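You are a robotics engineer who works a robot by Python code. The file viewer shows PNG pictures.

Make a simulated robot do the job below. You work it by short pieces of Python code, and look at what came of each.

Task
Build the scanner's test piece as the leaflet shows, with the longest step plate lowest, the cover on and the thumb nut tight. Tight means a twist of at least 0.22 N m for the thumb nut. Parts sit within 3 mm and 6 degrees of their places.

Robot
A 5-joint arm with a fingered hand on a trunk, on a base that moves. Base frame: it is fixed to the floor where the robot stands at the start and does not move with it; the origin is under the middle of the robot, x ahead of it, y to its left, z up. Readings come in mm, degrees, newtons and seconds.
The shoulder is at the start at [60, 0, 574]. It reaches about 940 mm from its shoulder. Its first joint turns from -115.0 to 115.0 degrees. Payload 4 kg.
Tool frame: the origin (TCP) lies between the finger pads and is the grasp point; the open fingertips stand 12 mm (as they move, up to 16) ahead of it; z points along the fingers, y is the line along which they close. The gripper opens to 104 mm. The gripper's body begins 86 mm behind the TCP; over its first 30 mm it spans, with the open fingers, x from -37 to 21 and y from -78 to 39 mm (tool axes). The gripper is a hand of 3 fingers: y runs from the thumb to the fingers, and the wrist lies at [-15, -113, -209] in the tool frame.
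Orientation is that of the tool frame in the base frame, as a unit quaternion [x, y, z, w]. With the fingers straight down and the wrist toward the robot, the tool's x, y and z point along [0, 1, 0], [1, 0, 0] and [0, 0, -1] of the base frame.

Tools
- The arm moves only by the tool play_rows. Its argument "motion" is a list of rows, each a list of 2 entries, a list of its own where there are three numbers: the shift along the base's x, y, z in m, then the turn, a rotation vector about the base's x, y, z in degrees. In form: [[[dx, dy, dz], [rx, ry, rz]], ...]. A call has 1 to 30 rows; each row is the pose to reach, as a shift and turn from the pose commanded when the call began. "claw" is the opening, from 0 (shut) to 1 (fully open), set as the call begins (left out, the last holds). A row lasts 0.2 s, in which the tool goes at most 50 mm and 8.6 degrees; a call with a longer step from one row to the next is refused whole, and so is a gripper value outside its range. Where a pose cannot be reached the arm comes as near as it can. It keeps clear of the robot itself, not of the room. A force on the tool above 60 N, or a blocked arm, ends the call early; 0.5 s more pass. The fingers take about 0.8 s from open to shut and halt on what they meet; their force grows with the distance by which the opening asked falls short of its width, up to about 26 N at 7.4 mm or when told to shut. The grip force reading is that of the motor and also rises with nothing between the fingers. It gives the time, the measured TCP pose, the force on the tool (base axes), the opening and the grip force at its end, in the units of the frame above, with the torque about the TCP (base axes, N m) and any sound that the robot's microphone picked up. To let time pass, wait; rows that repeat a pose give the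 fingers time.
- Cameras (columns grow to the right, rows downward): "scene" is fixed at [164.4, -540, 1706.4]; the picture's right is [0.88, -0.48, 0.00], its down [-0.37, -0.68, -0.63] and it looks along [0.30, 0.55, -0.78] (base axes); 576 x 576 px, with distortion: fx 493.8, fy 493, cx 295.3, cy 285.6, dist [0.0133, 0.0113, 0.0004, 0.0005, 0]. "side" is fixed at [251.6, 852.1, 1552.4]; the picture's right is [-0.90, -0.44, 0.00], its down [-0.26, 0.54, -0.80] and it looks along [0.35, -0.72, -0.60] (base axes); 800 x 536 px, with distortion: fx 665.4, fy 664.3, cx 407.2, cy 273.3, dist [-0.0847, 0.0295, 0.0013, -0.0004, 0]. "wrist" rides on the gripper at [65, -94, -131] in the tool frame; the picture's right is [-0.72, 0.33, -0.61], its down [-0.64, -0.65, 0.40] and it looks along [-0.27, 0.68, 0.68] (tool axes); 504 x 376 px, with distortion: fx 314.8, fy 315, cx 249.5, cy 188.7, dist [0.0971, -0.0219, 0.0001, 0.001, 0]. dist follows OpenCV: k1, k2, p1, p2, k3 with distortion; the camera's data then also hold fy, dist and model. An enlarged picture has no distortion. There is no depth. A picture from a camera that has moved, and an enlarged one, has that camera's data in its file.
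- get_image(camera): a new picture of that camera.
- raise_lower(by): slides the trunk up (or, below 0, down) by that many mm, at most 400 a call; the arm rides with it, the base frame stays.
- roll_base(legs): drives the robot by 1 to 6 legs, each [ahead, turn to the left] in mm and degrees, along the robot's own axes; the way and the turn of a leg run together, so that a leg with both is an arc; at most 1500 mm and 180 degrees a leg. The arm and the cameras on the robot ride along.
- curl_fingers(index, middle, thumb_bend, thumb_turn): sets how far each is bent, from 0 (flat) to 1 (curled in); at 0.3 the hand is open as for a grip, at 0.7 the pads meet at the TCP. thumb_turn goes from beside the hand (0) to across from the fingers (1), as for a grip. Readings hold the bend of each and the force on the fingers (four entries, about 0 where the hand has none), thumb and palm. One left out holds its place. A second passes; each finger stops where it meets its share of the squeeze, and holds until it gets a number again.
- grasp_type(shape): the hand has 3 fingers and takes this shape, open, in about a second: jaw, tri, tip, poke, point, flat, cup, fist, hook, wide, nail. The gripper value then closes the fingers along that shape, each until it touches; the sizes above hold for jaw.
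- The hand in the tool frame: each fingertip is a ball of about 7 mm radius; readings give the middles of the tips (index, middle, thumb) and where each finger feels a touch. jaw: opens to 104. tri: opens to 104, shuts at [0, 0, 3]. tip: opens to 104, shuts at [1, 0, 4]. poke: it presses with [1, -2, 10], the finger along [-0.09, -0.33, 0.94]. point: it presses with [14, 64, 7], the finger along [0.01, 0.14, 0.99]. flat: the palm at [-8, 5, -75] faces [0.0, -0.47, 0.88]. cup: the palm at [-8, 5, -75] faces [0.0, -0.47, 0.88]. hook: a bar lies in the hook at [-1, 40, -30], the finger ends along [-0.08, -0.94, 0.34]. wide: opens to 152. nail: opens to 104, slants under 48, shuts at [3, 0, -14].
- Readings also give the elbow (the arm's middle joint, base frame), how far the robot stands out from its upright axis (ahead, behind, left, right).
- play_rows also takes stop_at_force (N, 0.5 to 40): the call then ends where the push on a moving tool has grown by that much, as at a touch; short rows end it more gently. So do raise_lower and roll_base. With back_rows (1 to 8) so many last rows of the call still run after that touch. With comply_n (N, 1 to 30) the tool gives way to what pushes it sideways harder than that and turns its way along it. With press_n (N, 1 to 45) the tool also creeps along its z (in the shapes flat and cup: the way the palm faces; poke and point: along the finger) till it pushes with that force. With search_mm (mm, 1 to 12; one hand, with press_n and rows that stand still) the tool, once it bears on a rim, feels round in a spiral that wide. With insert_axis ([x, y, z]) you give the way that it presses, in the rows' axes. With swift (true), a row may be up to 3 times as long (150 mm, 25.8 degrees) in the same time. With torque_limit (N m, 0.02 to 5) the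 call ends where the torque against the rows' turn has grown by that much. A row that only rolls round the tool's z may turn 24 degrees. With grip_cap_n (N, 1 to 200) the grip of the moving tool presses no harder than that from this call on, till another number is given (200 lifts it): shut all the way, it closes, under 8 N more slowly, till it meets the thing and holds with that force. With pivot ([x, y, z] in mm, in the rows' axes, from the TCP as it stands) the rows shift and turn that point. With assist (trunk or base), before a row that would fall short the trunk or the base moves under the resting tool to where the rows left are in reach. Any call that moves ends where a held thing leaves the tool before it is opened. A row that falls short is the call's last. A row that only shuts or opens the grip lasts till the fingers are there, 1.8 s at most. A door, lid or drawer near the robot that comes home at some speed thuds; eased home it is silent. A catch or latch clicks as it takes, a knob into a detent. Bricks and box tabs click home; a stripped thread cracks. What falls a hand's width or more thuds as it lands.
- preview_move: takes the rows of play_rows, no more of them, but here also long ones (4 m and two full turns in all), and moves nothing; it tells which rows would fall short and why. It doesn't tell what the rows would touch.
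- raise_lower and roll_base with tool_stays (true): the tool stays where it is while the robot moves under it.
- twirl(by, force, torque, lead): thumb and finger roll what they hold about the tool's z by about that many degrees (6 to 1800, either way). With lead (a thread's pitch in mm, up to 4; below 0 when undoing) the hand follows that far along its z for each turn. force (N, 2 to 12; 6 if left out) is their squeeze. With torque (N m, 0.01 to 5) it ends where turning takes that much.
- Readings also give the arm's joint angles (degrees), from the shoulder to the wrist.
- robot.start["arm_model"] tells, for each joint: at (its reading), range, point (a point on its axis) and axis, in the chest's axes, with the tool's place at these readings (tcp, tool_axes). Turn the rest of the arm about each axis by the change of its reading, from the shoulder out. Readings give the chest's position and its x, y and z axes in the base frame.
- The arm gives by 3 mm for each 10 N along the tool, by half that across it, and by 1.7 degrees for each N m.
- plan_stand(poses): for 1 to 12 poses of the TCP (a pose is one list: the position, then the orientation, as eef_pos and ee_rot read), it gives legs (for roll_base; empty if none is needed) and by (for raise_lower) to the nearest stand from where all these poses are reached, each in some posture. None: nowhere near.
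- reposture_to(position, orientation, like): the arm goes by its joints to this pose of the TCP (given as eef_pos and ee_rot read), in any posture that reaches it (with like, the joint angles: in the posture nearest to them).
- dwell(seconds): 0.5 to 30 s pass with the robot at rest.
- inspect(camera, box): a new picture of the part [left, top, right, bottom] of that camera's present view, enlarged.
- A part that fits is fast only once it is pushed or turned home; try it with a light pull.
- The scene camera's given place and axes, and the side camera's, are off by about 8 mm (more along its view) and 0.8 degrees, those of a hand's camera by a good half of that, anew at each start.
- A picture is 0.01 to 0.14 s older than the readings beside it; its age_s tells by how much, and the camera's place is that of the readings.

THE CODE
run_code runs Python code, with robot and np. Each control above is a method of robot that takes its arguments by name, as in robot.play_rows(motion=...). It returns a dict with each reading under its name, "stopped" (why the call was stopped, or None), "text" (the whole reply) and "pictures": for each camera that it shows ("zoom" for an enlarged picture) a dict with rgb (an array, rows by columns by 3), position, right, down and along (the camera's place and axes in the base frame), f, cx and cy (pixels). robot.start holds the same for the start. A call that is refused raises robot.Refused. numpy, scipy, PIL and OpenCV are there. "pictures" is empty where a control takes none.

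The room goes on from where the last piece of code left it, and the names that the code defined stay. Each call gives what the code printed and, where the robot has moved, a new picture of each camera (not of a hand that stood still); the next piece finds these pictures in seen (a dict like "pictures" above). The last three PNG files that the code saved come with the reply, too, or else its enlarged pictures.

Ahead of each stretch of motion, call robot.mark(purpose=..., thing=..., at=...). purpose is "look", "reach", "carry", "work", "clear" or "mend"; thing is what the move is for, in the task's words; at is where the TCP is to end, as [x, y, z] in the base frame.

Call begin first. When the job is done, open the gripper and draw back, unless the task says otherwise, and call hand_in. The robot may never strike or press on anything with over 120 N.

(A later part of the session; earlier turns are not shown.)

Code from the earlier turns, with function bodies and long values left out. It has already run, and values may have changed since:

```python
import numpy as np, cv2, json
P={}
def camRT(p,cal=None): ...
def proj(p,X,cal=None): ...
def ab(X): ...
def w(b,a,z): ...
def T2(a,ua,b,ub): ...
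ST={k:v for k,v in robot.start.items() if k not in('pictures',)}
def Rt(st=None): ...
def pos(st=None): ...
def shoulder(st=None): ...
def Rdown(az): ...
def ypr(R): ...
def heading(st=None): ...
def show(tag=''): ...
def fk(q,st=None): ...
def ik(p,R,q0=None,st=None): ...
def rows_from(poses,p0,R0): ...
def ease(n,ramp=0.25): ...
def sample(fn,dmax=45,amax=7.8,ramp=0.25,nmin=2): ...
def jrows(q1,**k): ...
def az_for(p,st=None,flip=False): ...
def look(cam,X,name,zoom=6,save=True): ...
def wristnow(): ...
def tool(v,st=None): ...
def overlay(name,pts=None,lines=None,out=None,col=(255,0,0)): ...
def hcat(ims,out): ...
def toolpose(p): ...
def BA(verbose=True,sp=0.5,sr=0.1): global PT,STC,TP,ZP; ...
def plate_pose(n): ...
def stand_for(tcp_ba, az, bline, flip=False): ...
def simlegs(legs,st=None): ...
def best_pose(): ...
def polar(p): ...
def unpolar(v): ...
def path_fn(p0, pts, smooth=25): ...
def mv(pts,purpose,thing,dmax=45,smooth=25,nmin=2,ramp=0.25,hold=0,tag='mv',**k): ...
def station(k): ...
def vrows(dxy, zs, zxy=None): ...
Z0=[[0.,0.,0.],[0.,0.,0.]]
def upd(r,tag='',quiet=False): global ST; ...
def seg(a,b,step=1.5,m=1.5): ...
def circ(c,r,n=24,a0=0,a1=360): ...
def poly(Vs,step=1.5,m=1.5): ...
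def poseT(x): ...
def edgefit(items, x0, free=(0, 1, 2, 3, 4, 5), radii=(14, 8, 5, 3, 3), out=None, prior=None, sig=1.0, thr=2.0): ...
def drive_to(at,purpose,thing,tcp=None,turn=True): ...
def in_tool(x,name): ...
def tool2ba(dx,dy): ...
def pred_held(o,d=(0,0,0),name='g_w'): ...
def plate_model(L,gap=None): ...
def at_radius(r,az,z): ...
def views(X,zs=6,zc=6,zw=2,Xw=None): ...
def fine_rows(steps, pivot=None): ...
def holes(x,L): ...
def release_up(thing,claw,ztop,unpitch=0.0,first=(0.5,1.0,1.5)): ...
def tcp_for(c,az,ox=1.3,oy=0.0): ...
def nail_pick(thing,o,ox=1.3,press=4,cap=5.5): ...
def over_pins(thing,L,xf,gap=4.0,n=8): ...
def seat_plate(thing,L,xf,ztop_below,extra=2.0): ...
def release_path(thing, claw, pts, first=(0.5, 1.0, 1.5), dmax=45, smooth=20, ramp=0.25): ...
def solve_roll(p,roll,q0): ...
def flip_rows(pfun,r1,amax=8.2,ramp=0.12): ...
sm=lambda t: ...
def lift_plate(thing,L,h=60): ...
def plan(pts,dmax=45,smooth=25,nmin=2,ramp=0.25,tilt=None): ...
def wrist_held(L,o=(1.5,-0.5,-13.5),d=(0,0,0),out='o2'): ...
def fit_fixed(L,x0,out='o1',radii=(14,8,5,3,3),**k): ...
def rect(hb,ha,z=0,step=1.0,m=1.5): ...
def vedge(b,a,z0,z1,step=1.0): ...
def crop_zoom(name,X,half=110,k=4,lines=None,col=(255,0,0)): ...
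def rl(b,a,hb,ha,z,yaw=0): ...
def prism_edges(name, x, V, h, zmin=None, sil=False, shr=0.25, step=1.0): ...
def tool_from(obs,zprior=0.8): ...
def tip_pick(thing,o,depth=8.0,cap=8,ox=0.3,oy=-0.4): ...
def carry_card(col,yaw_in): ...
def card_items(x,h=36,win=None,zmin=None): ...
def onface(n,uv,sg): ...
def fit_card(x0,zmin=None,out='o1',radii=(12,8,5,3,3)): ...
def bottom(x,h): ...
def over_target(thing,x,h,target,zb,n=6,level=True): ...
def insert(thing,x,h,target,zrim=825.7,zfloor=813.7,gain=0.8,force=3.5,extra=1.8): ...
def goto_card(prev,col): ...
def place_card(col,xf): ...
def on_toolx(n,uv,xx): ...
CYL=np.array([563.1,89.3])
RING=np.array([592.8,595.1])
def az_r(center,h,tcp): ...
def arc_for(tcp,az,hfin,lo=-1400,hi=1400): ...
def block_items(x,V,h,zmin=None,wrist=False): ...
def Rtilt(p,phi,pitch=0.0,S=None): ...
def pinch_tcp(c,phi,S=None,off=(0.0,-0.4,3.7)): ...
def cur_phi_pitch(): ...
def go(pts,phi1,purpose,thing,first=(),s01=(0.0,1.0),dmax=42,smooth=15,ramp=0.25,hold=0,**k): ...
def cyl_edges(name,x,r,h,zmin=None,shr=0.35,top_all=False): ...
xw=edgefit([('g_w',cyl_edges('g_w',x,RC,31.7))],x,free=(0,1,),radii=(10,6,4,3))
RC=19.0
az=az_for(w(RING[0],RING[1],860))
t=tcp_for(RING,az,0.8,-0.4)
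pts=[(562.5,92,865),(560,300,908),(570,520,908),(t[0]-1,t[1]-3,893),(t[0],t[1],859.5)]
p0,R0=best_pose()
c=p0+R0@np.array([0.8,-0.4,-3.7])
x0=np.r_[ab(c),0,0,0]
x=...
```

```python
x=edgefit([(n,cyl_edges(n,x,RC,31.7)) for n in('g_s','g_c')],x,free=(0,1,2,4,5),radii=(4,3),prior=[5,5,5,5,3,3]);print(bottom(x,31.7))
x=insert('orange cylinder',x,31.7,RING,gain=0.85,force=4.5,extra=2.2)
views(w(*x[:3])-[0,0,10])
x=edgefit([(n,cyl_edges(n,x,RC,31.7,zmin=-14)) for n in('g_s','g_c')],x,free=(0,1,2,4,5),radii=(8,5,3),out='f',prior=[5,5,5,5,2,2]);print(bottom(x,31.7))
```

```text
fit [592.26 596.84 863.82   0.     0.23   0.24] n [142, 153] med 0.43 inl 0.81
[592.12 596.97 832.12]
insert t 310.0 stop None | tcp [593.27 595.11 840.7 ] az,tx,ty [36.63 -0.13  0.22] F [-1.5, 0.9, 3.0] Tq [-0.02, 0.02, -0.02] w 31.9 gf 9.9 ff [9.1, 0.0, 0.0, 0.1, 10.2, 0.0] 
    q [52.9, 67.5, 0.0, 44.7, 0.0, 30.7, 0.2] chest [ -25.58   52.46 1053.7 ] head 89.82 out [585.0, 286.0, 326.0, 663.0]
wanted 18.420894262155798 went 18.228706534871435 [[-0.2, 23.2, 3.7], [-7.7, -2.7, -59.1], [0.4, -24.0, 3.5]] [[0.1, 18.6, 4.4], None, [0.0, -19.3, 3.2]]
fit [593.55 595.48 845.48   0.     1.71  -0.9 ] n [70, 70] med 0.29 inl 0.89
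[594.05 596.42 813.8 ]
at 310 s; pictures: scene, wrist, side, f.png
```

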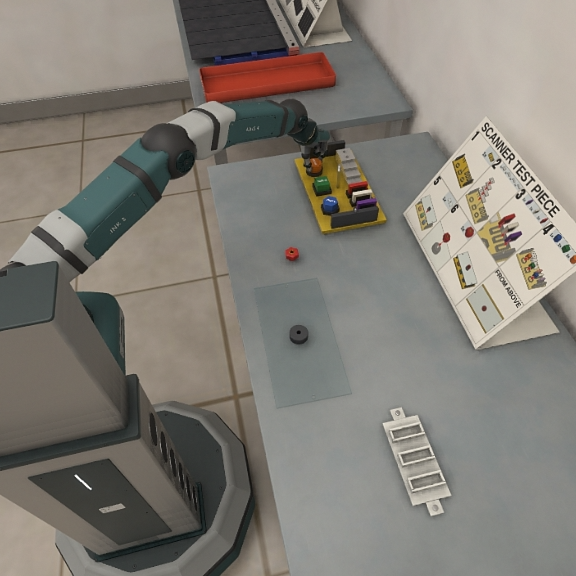

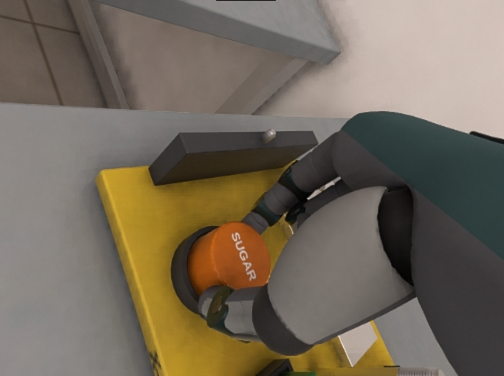

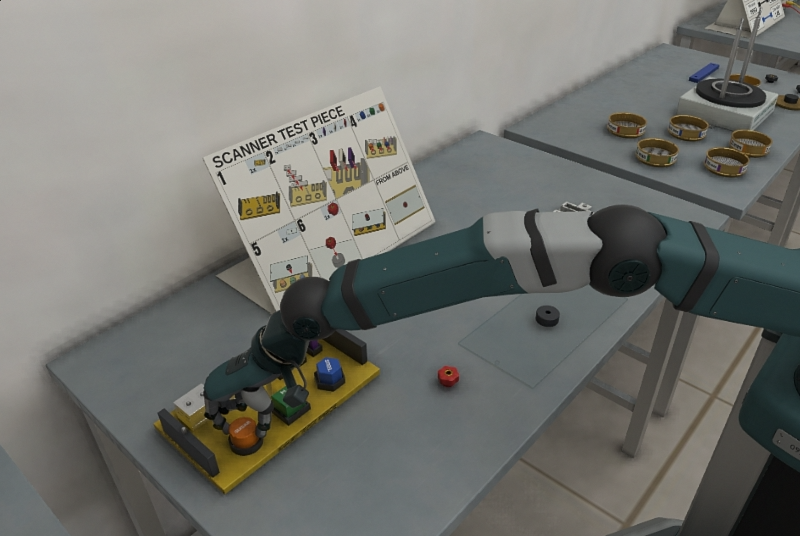

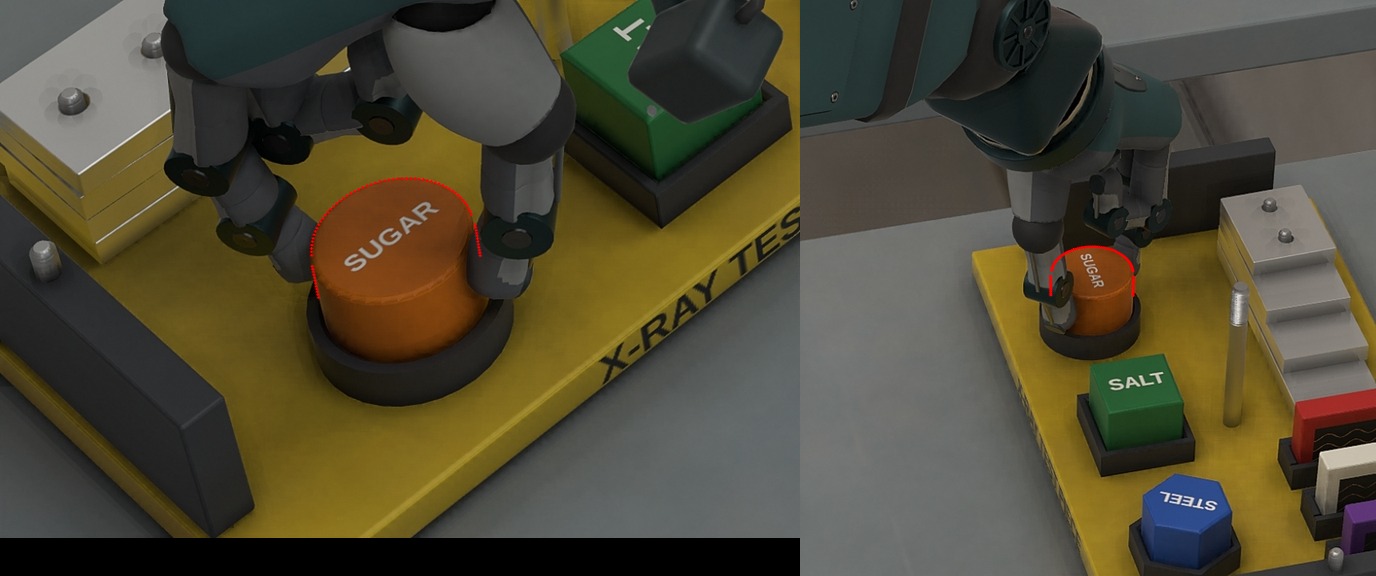

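```python
print(T2('covA_s',(380,276),'covA_c',(265,231)),T2('covB_s',(395,256),'covB_c',(297,327)))
print(T2('covA_s',(149,164),'covA_c',(450,185)),T2('covA_s',(594,431),'covA_c',(70,247)),T2('covB_s',(208,152),'covB_c',(526,306)),T2('covB_s',(624,348),'covB_c',(75,393)))
print([k for k in P.keys() if 'cov' in k or 'boss' in k or 'nut' in k or 'stud' in k or 'wp' in k])
look('scene',w(423.6,82.1,812),'bs_c',6,False);look('side',w(423.6,82.1,812),'bs_s',6,False)
hcat([P['covA_s']['rgb'],P['covA_c']['rgb']],'a');hcat([P['covB_s']['rgb'],P['covB_c']['rgb']],'b');hcat([P['bs_s']['rgb'],P['bs_c']['rgb']],'c')
```

```text
(array([428.4, 224.1, 804.7]), np.float64(0.16)) (array([418.8, -60.1, 804.9]), np.float64(0.05))
(array([503.5, 229.4, 804.1]), np.float64(0.09)) (array([353.7, 234.7, 804.6]), np.float64(0.05)) (array([493.2, -70.8, 804.6]), np.float64(0.19)) (array([343.5, -65.1, 804.3]), np.float64(0.17))
['nut_s', 'nut_c', 'boss_s', 'boss_c', 'covA_s', 'covA_c', 'covB_s', 'covB_c']
at 310 s; pictures: a.png, b.png, c.png
```

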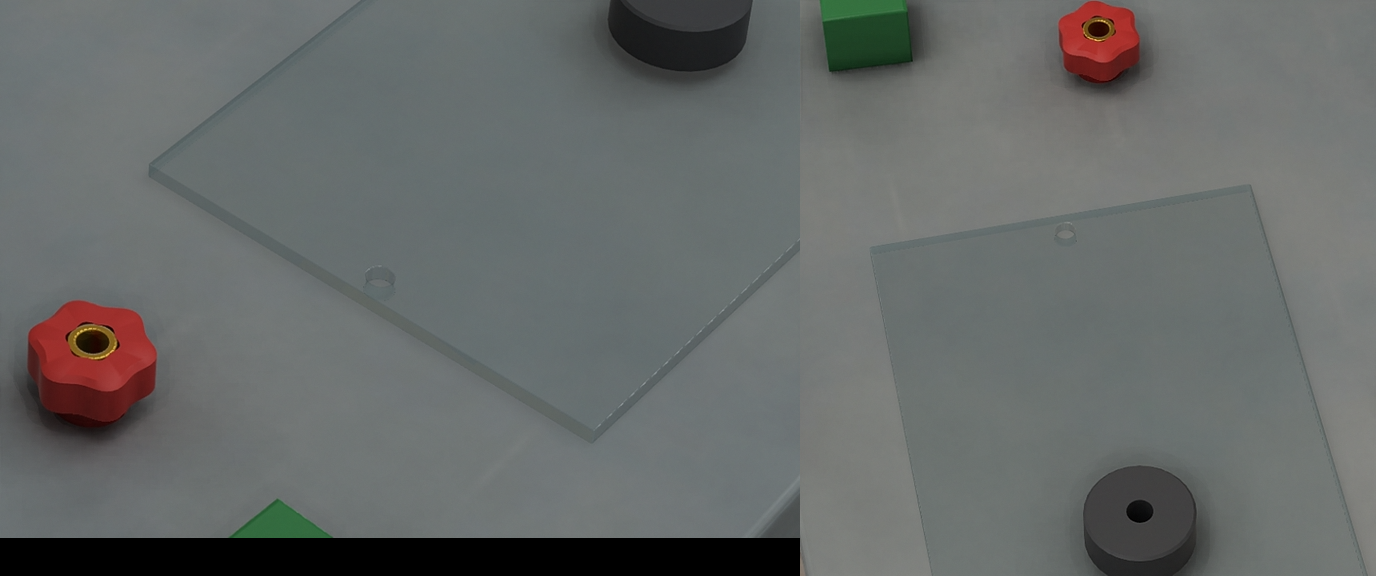

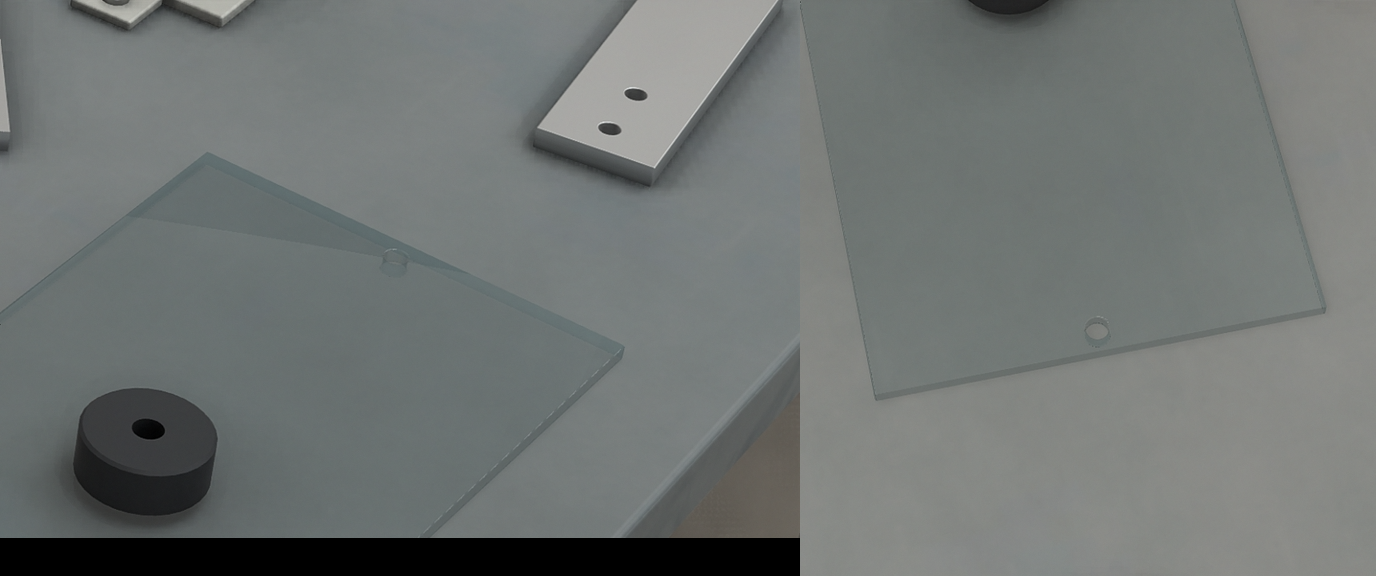

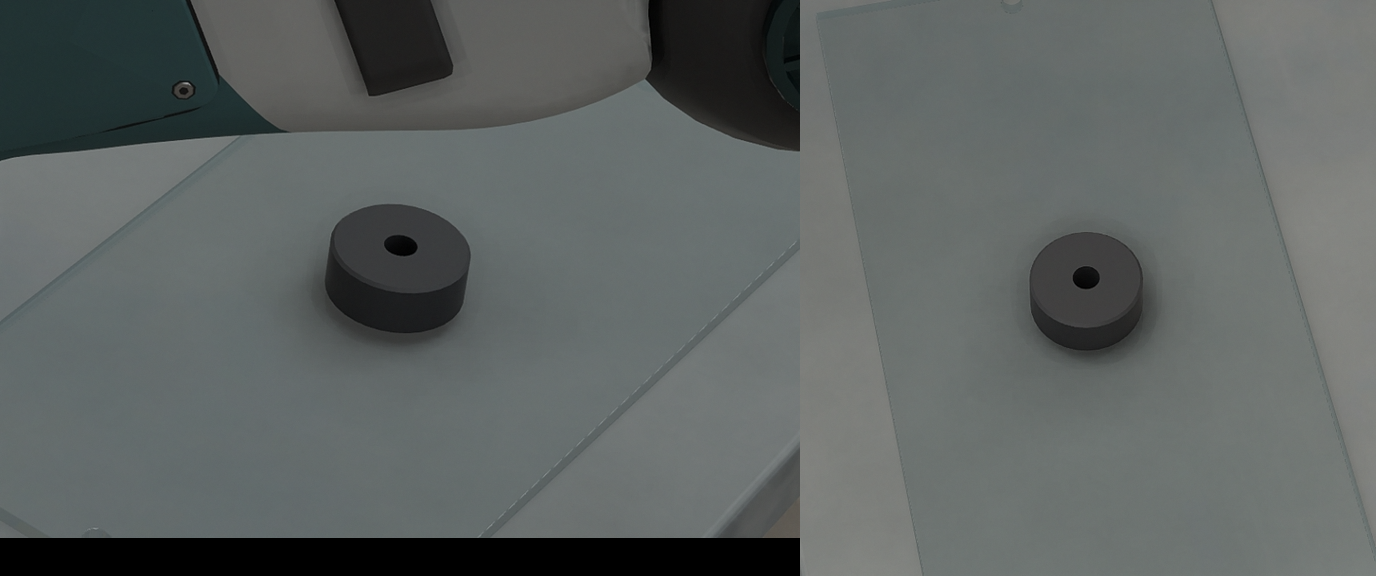

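```python
BOSS=np.array([423.6,82.1])
xb=np.r_[BOSS,820.8,0,0,0]
xb=edgefit([(n,np.r_[cyl_edges(n,xb,20,16.3)]) for n in('bs_s','bs_c')],xb,free=(0,1,2),radii=(8,5,3))
BOSS=xb[:2].copy()
p=ab(best_pose()[0]);az=az_for(w(*BOSS,850));t=tcp_for(BOSS,az,-1.5,0.0);print(az,t)
go([(p[0]-0.5,p[1]-0.5,874),(555,545,914),(470,300,905),(t[0]+1,t[1]+12,878),(t[0],t[1],852)],0.0,'reach','cover',first=(0.5,1.0,1.5),dmax=46,smooth=18,claw=0.48)
upd(robot.grasp_type(shape='jaw'),'jaw');print(ST['fingertips'])
views(w(*BOSS,815))
hcat([P['g_s']['rgb'],P['g_c']['rgb'],P['g_w']['rgb']],'v')
```

```text
fit [423.51  82.06 820.49   0.     0.     0.  ] n [140, 141] med 0.43 inl 0.99
-5.79229054717092 [423.66  83.56]
go t 315.5 stop None | tcp [424.05  83.11 848.  ] az,tx,ty [-5.33  0.04 -0.25] F [0.1, -0.7, -1.1] Tq [-0.01, 0.0, 0.03] w 50.2 gf 0.0 ff [0.0, 0.0, 0.1, 0.0, 0.1, 0.1] 
    q [95.4, 19.2, 0.0, 135.0, 0.0, -11.2, -0.3] chest [ -25.53   52.68 1053.6 ] head 89.81 out [286.0, 286.0, 326.0, 502.0]
jaw t 316.4 stop None | tcp [424.45  82.8  847.7 ] az,tx,ty [-5.33  0.04 -0.25] F [-0.1, -0.3, 0.1] Tq [-0.01, -0.03, -0.01] w 93.7 gf 0.0 ff [0.1, 0.0, 0.0, 0.0, 0.0, 0.0] 
    q [95.4, 19.3, 0.0, 134.9, 0.0, -11.3, -0.3] chest [ -25.39   52.51 1053.6 ] head 89.81 out [286.0, 286.0, 326.0, 522.0]
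[[5.2, 58.5, 3.7], [-11.2, 51.3, 4.4], [0.0, -58.8, 1.8]]
at 317 s; pictures: scene, wrist, side, v.png
```

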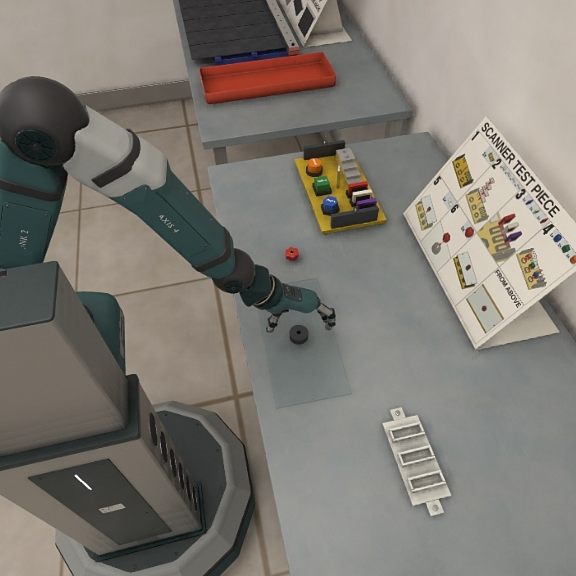

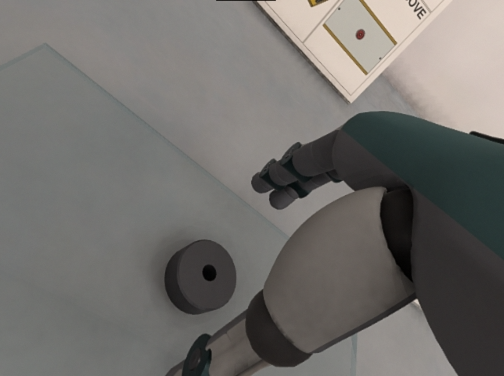

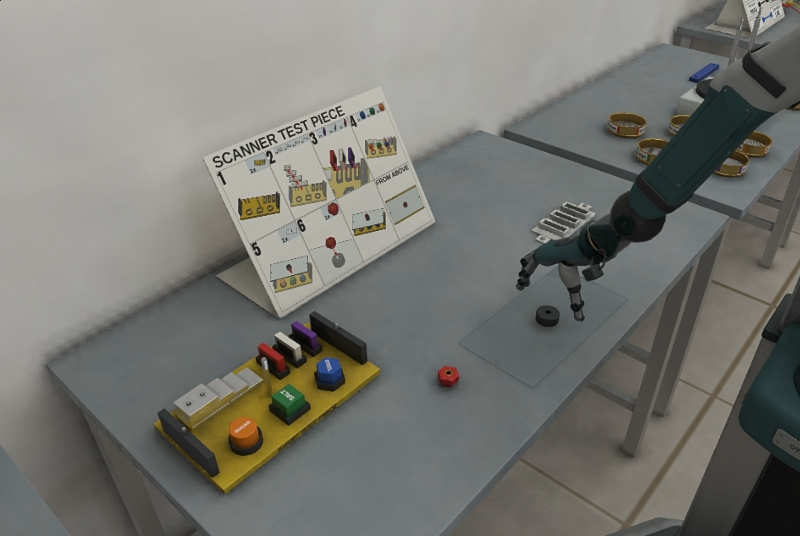

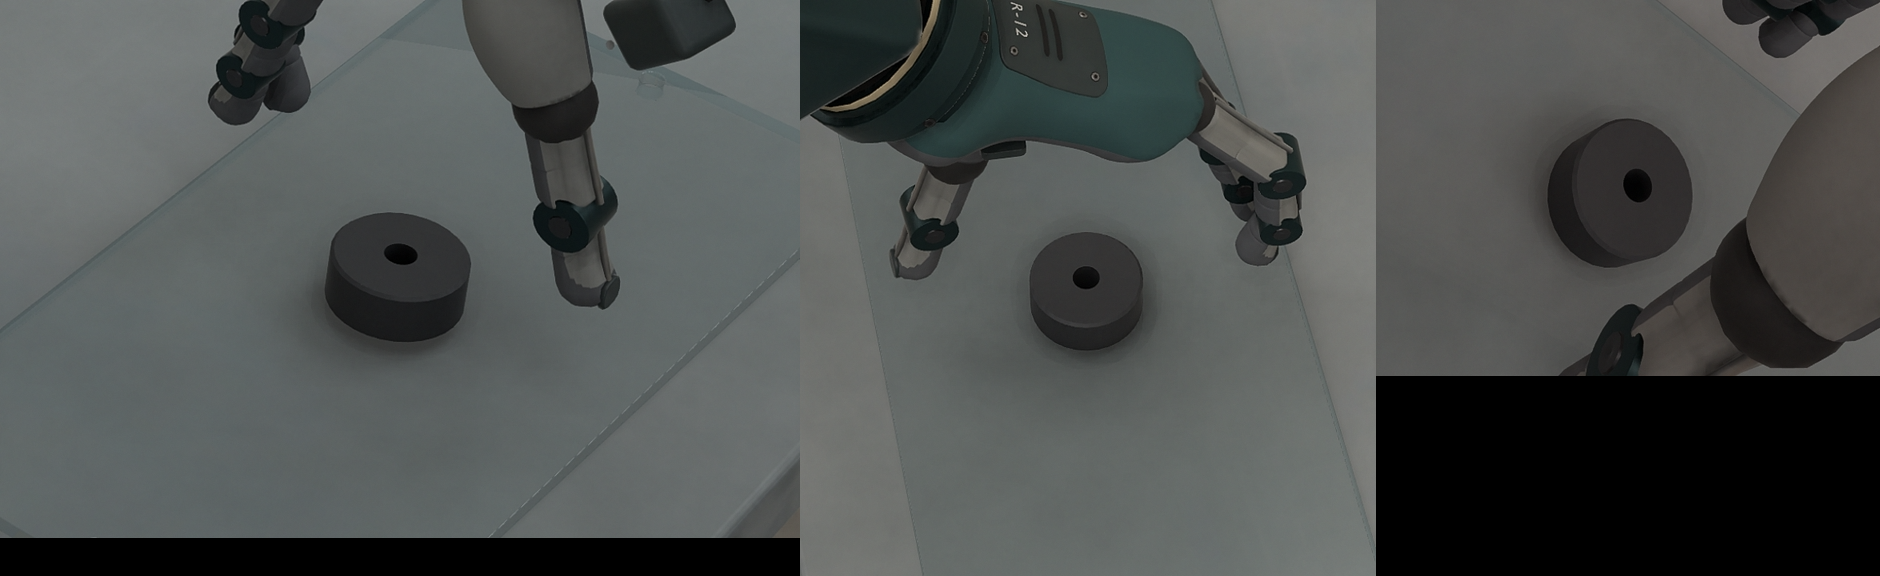

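```python
xw=edgefit([('g_w',cyl_edges('g_w',xb,20,16.3))],xb,free=(0,1,2),radii=(10,6,4,3),prior=[5,5,1,5,5,5])
print(in_tool(xb,'g_w'),in_tool(xw,'g_w'));p0,R0=best_pose();print(R0.T@(w(*xb[:3])-p0),ab(p0),cur_phi_pitch())
look('side',w(638,515,835),'as_s',3.2,False);look('scene',w(638,515,835),'as_c',5,False);hcat([P['as_s']['rgb'],P['as_c']['rgb']],'v')
```

```text
fit [424.13  81.94 821.21   0.     0.     0.  ] n [141] med 0.29 inl 1.0
(array([ 0.73, -1.92, 29.63]), array([0.14, 0.05, 5.43])) (array([ 0.66, -1.29, 28.91]), array([0.14, 0.05, 5.43]))
[ 0.02 -1.38 28.42] [424.88  82.01 848.91] (np.float64(-0.19538777142193978), np.float64(-0.008940579924691043))
at 319 s; pictures: v.png
```

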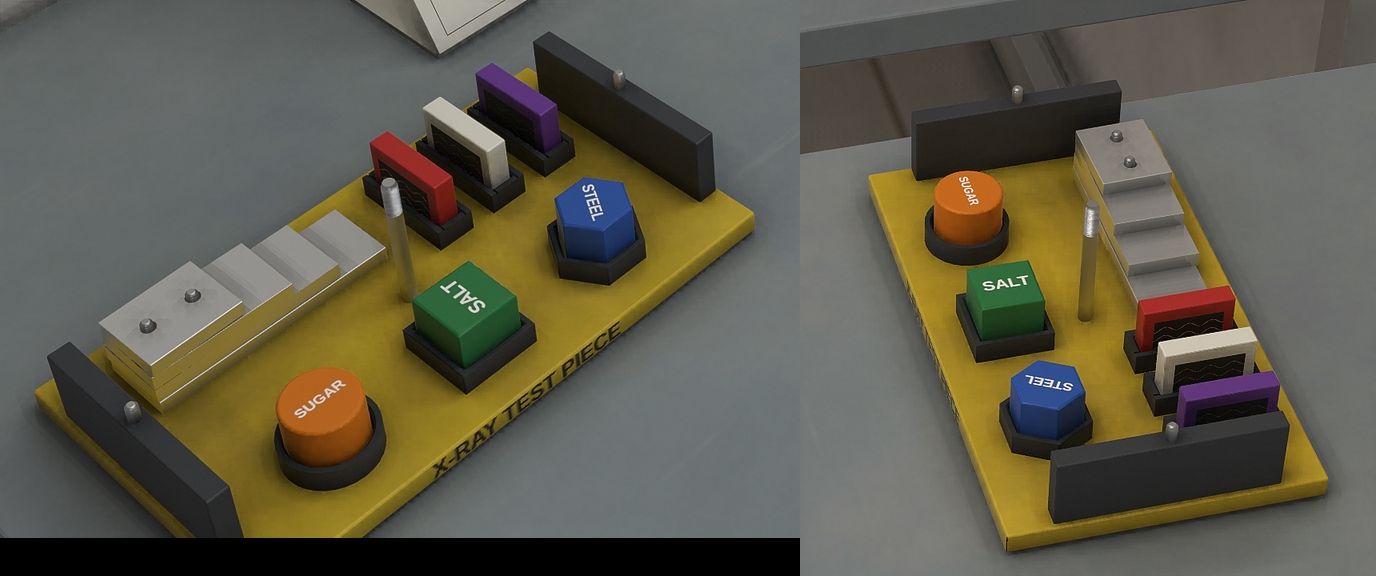

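```python
o=np.array([0.6,-1.4,28.9]);p0=ab(best_pose()[0]);dxy=tool2ba(o[0]+2.2,o[1]-0.0);dz=-(o[2]+3.2)
fs=ease(7,0.4);rows=fine_rows([(dxy[0]*min(1,3*f),dxy[1]*min(1,3*f),dz*f,0) for f in fs])
robot.mark(purpose='reach',thing='cover',at=[float(v) for v in w(p0[0]+dxy[0],p0[1]+dxy[1],p0[2]+dz)])
upd(robot.play_rows(motion=rows,claw=0.54),'down');print(ST['fingertips'],ST.get('touch'))
views(w(*BOSS,815))
xw=edgefit([('g_w',cyl_edges('g_w',xb,20,16.3))],xb,free=(0,1,2),radii=(10,6,4,3),prior=[5,5,1,5,5,5]);print(in_tool(xw,'g_w'))
hcat([P['g_s']['rgb'],P['g_c']['rgb'],P['g_w']['rgb']],'v')
```

```text
down t 323.3 stop None | tcp [422.61  88.11 816.7 ] az,tx,ty [-5.33  0.    0.  ] F [-0.6, 0.0, -0.2] Tq [0.01, 0.03, 0.01] w 55.9 gf 0.0 ff [0.0, 0.0, 0.0, 0.0, 0.1, 0.0] 
    q [95.0, 24.7, 0.0, 135.1, 0.0, -16.8, 0.1] chest [ -25.29   52.54 1053.6 ] head 89.82 out [286.0, 286.0, 326.0, 515.0]
[[5.8, 35.3, 4.4], [-11.1, 36.6, 3.6], [0.0, -35.9, 3.7]] None
fit [424.79  83.32 819.93   0.     0.     0.  ] n [125] med 0.29 inl 0.84
(array([-3.04,  0.86, -2.39]), array([-0.04,  0.01,  5.16]))
at 323 s; pictures: scene, wrist, side, v.png
```

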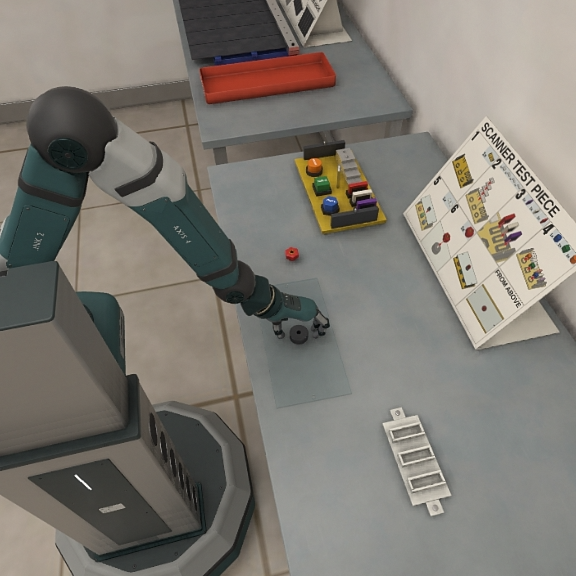

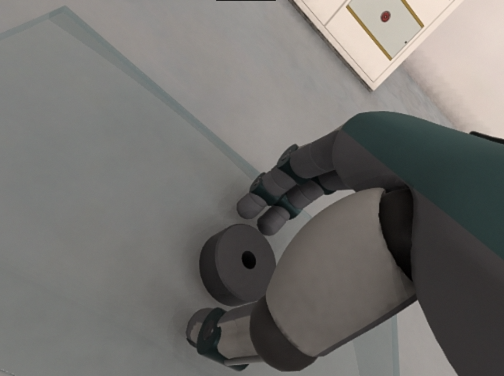

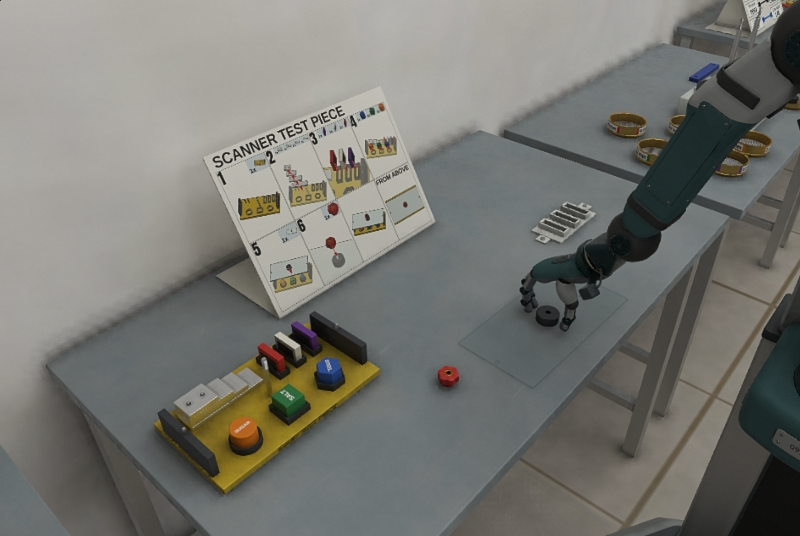

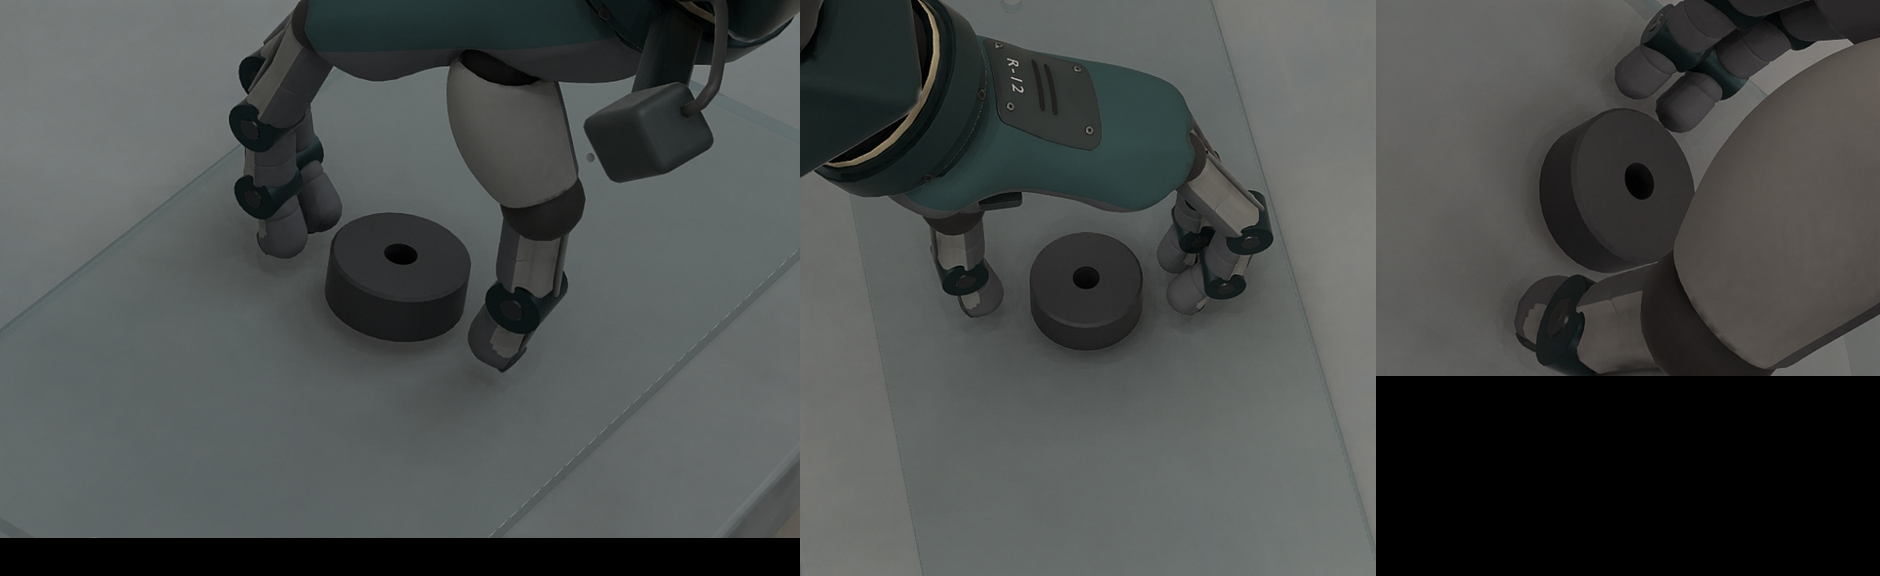

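```python
upd(robot.play_rows(motion=[Z0]*2,claw=0.0,grip_cap_n=20),'close');print(ST['fingertips'],ST.get('touch'))
def cover_edges(name,x,holes=True,boss=True,plate=True,ht=16.0):
    # x: boss top centre; plate top at -ht, bottom at -ht-5
    t,R=poseT(x);cam=R.T@(camRT(P[name])[1]-t);E=[]
    V=[np.array(v,float) for v in[(-75,-150),(75,-150),(75,150),(-75,150)]]
    if plate:
        for i in range(4):
            a,b=V[i],V[(i+1)%4];e=b-a;nr=np.array([e[1],-e[0]]);vis=(cam[:2]-a)@nr>0
            z=-ht-5 if vis else -ht
            E.append(seg(np.r_[a,z],np.r_[b,z],2.0,2.0))
    if boss:
        E.append(cyl_edges(name,x,20,ht))
        s=np.linspace(0,2*np.pi,28,endpoint=False);E.append(np.c_[4.7*np.cos(s),4.7*np.sin(s),0*s,-np.sin(s),np.cos(s),0*s])
    return np.concatenate(E)
def cover_views(x,z=6):
    t,R=poseT(x);ns=[]
    for k,v in(('A',(0,125,-18)),('B',(0,-125,-18)),('M',(0,0,-8))):
        for cam,s in(('side','s'),('scene','c')):
            look(cam,t+R@np.array(v,float),'cv'+k+'_'+s,z if not(cam=='side' and k=='A' and x[1]>300) else 4.5,False);ns.append('cv'+k+'_'+s)
    return ns
xc=np.r_[BOSS,820.5,-1.93,0,0]
ns=cover_views(xc)
xc=edgefit([(n,cover_edges(n,xc)) for n in ns],xc,radii=(8,5,3,3),thr=1.0,prior=[5,5,5,5,2,2])
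def cv_show(x,ns,out):
    t,R=poseT(x);ims=[]
    for n in ns:
        im=np.clip((P[n]['rgb'].astype(float)-40)*1.9,0,255).astype(np.uint8).copy();E=cover_edges(n,x)[::3]
        s=np.linspace(0,2*np.pi,12,endpoint=False);H=[np.c_[3.9*np.cos(s),q+3.9*np.sin(s),-16+0*s] for q in(-142,142)]
        for u,v in proj(P[n],np.concatenate([E[:,:3]]+H)@R.T+t): cv2.circle(im,(int(round(u*16)),int(round(v*16))),12,(255,0,0),-1,cv2.LINE_AA,4)
        ims.append(im)
    hcat(ims,out)
cv_show(xc,ns[0:2],'a');cv_show(xc,ns[2:4],'b');cv_show(xc,ns[4:6],'c')
```

```text
close t 325.1 stop None | tcp [422.22  88.   816.5 ] az,tx,ty [-5.33  0.    0.  ] F [0.7, 0.7, -0.6] Tq [-0.01, -0.02, -0.02] w 30.3 gf 14.4 ff [7.2, 4.6, 0.0, 0.0, 12.1, 0.0] 
    q [95.0, 24.7, 0.0, 135.1, 0.0, -16.8, 0.1] chest [ -25.39   52.51 1053.6 ] head 89.82 out [286.0, 286.0, 326.0, 506.0]
[[7.2, 20.1, 3.3], [-10.8, 22.3, 3.9], [-0.2, -23.4, 2.9]] [[5.1, 16.0, 4.4], [-9.9, 17.8, 3.1], [-0.9, -18.9, 3.7]]
fit [422.02  81.82 820.54  -1.93  -0.06  -0.  ] n [257, 301, 268, 232, 331, 372] med 0.55 inl 0.72
at 325 s; pictures: scene, wrist, side, a.png, b.png, c.png
```

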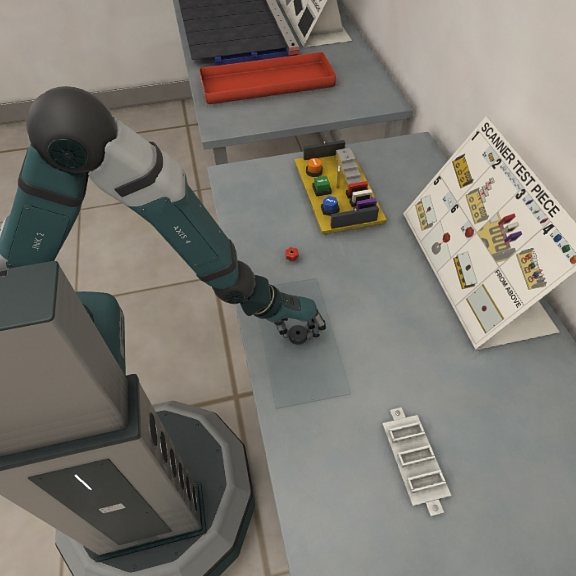

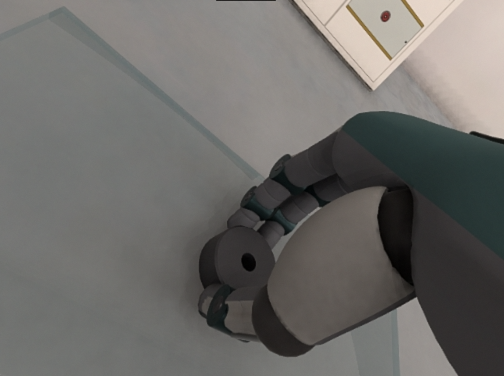

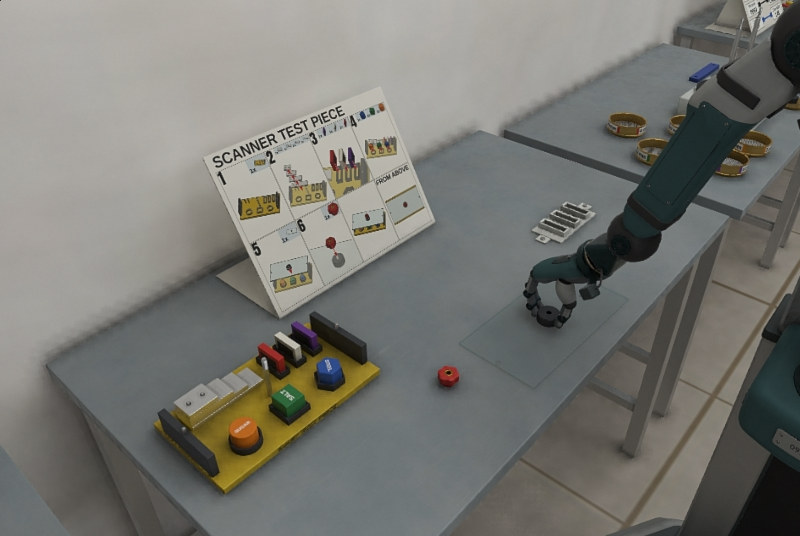

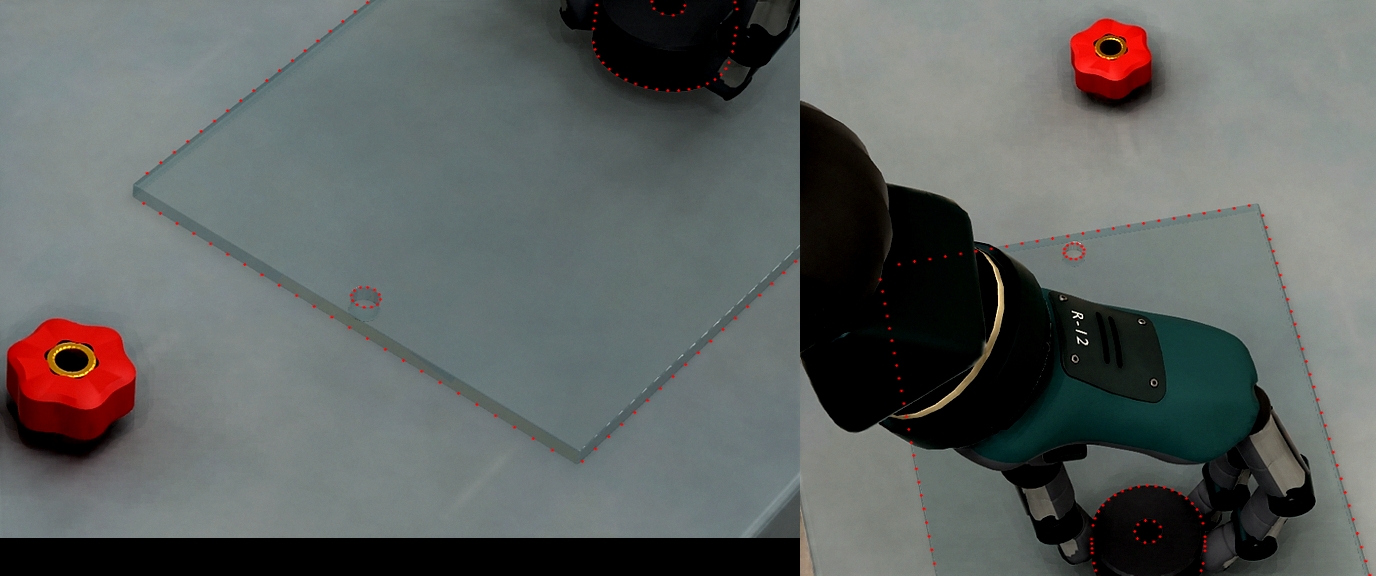

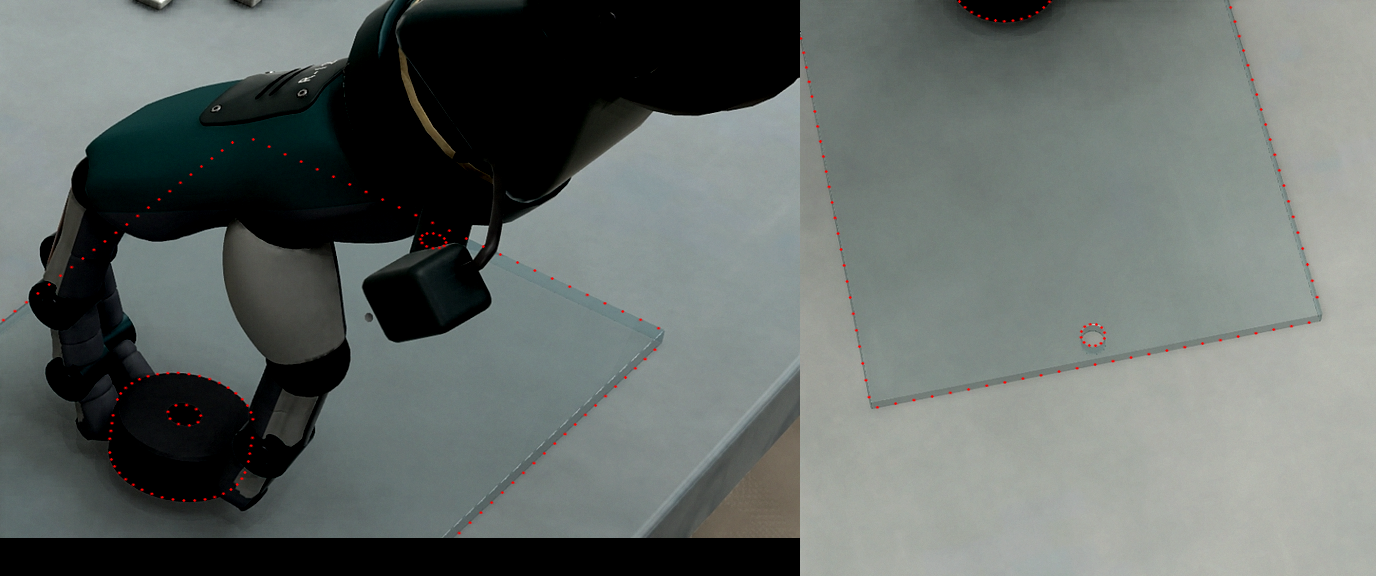

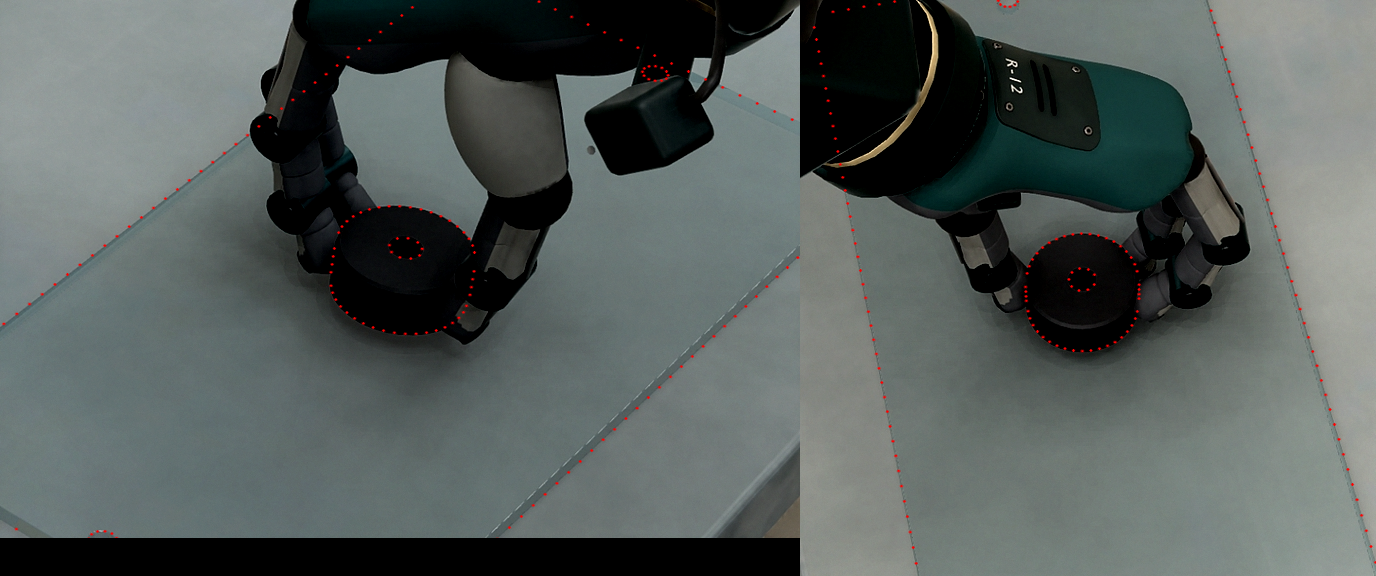

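```python
p0,R0=best_pose();OC=R0.T@(w(*xc[:3])-p0);yaw_rel=xc[3]-ypr(R0)[0];print(OC,yaw_rel,ypr(R0))
azp=-0.1-yaw_rel;S=ab(shoulder());r=(638-S[0]+15.06*np.sin(np.radians(azp)))/np.cos(np.radians(azp));tp=at_radius(r,azp,935);print(azp,r,tp)
p=ab(p0)
go([(p[0],p[1],850),(p[0]+60,p[1]-3,915),tp],0.0,'carry','cover',first=(1.5,4,8),dmax=30,smooth=22)
print(ST['fingertips'],ST.get('touch'))
p0,R0=best_pose();x0=np.r_[ab(p0+R0@OC),ypr(R0)[0]+yaw_rel,0,0];print(x0)
ns=cover_views(x0)
xc=edgefit([(n,cover_edges(n,x0)) for n in ns],x0,radii=(14,8,5,3,3),thr=1.0,prior=[5,5,5,5,2,2])
cv_show(xc,ns[0:2],'a');cv_show(xc,ns[2:4],'b')
```

```text
[-5.45 -0.49 -3.57] 3.320153895618648 [-5.25 -0.01  0.02]
-3.420153895618648 663.4792030378437 (np.float64(638.0), np.float64(87.96686194635662), 935)
go t 328.4 stop None | tcp [638.34  87.53 933.7 ] az,tx,ty [-3.2   0.07 -0.09] F [-0.2, 0.3, -2.5] Tq [0.02, 0.01, 0.01] w 28.5 gf 20.2 ff [11.2, 7.1, 0.1, 0.0, 17.1, 0.1] 
    q [93.2, 36.3, 0.0, 86.5, 0.0, 20.3, -0.2] chest [ -25.     52.62 1053.6 ] head 89.82 out [286.0, 286.0, 326.0, 722.0]
[[6.5, 20.3, 3.3], [-10.8, 22.3, 3.9], [-0.2, -23.4, 2.9]] [[5.1, 15.6, 4.3], [-9.6, 17.8, 3.9], [-1.5, -17.4, 3.0]]
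[638.61  81.75 937.79   0.15   0.     0.  ]
fit [639.54  81.95 937.45   1.95   2.21   0.57] n [336, 255, 328, 188, 409, 288] med 0.36 inl 0.81
at 328 s; pictures: scene, wrist, side, a.png, b.png
```

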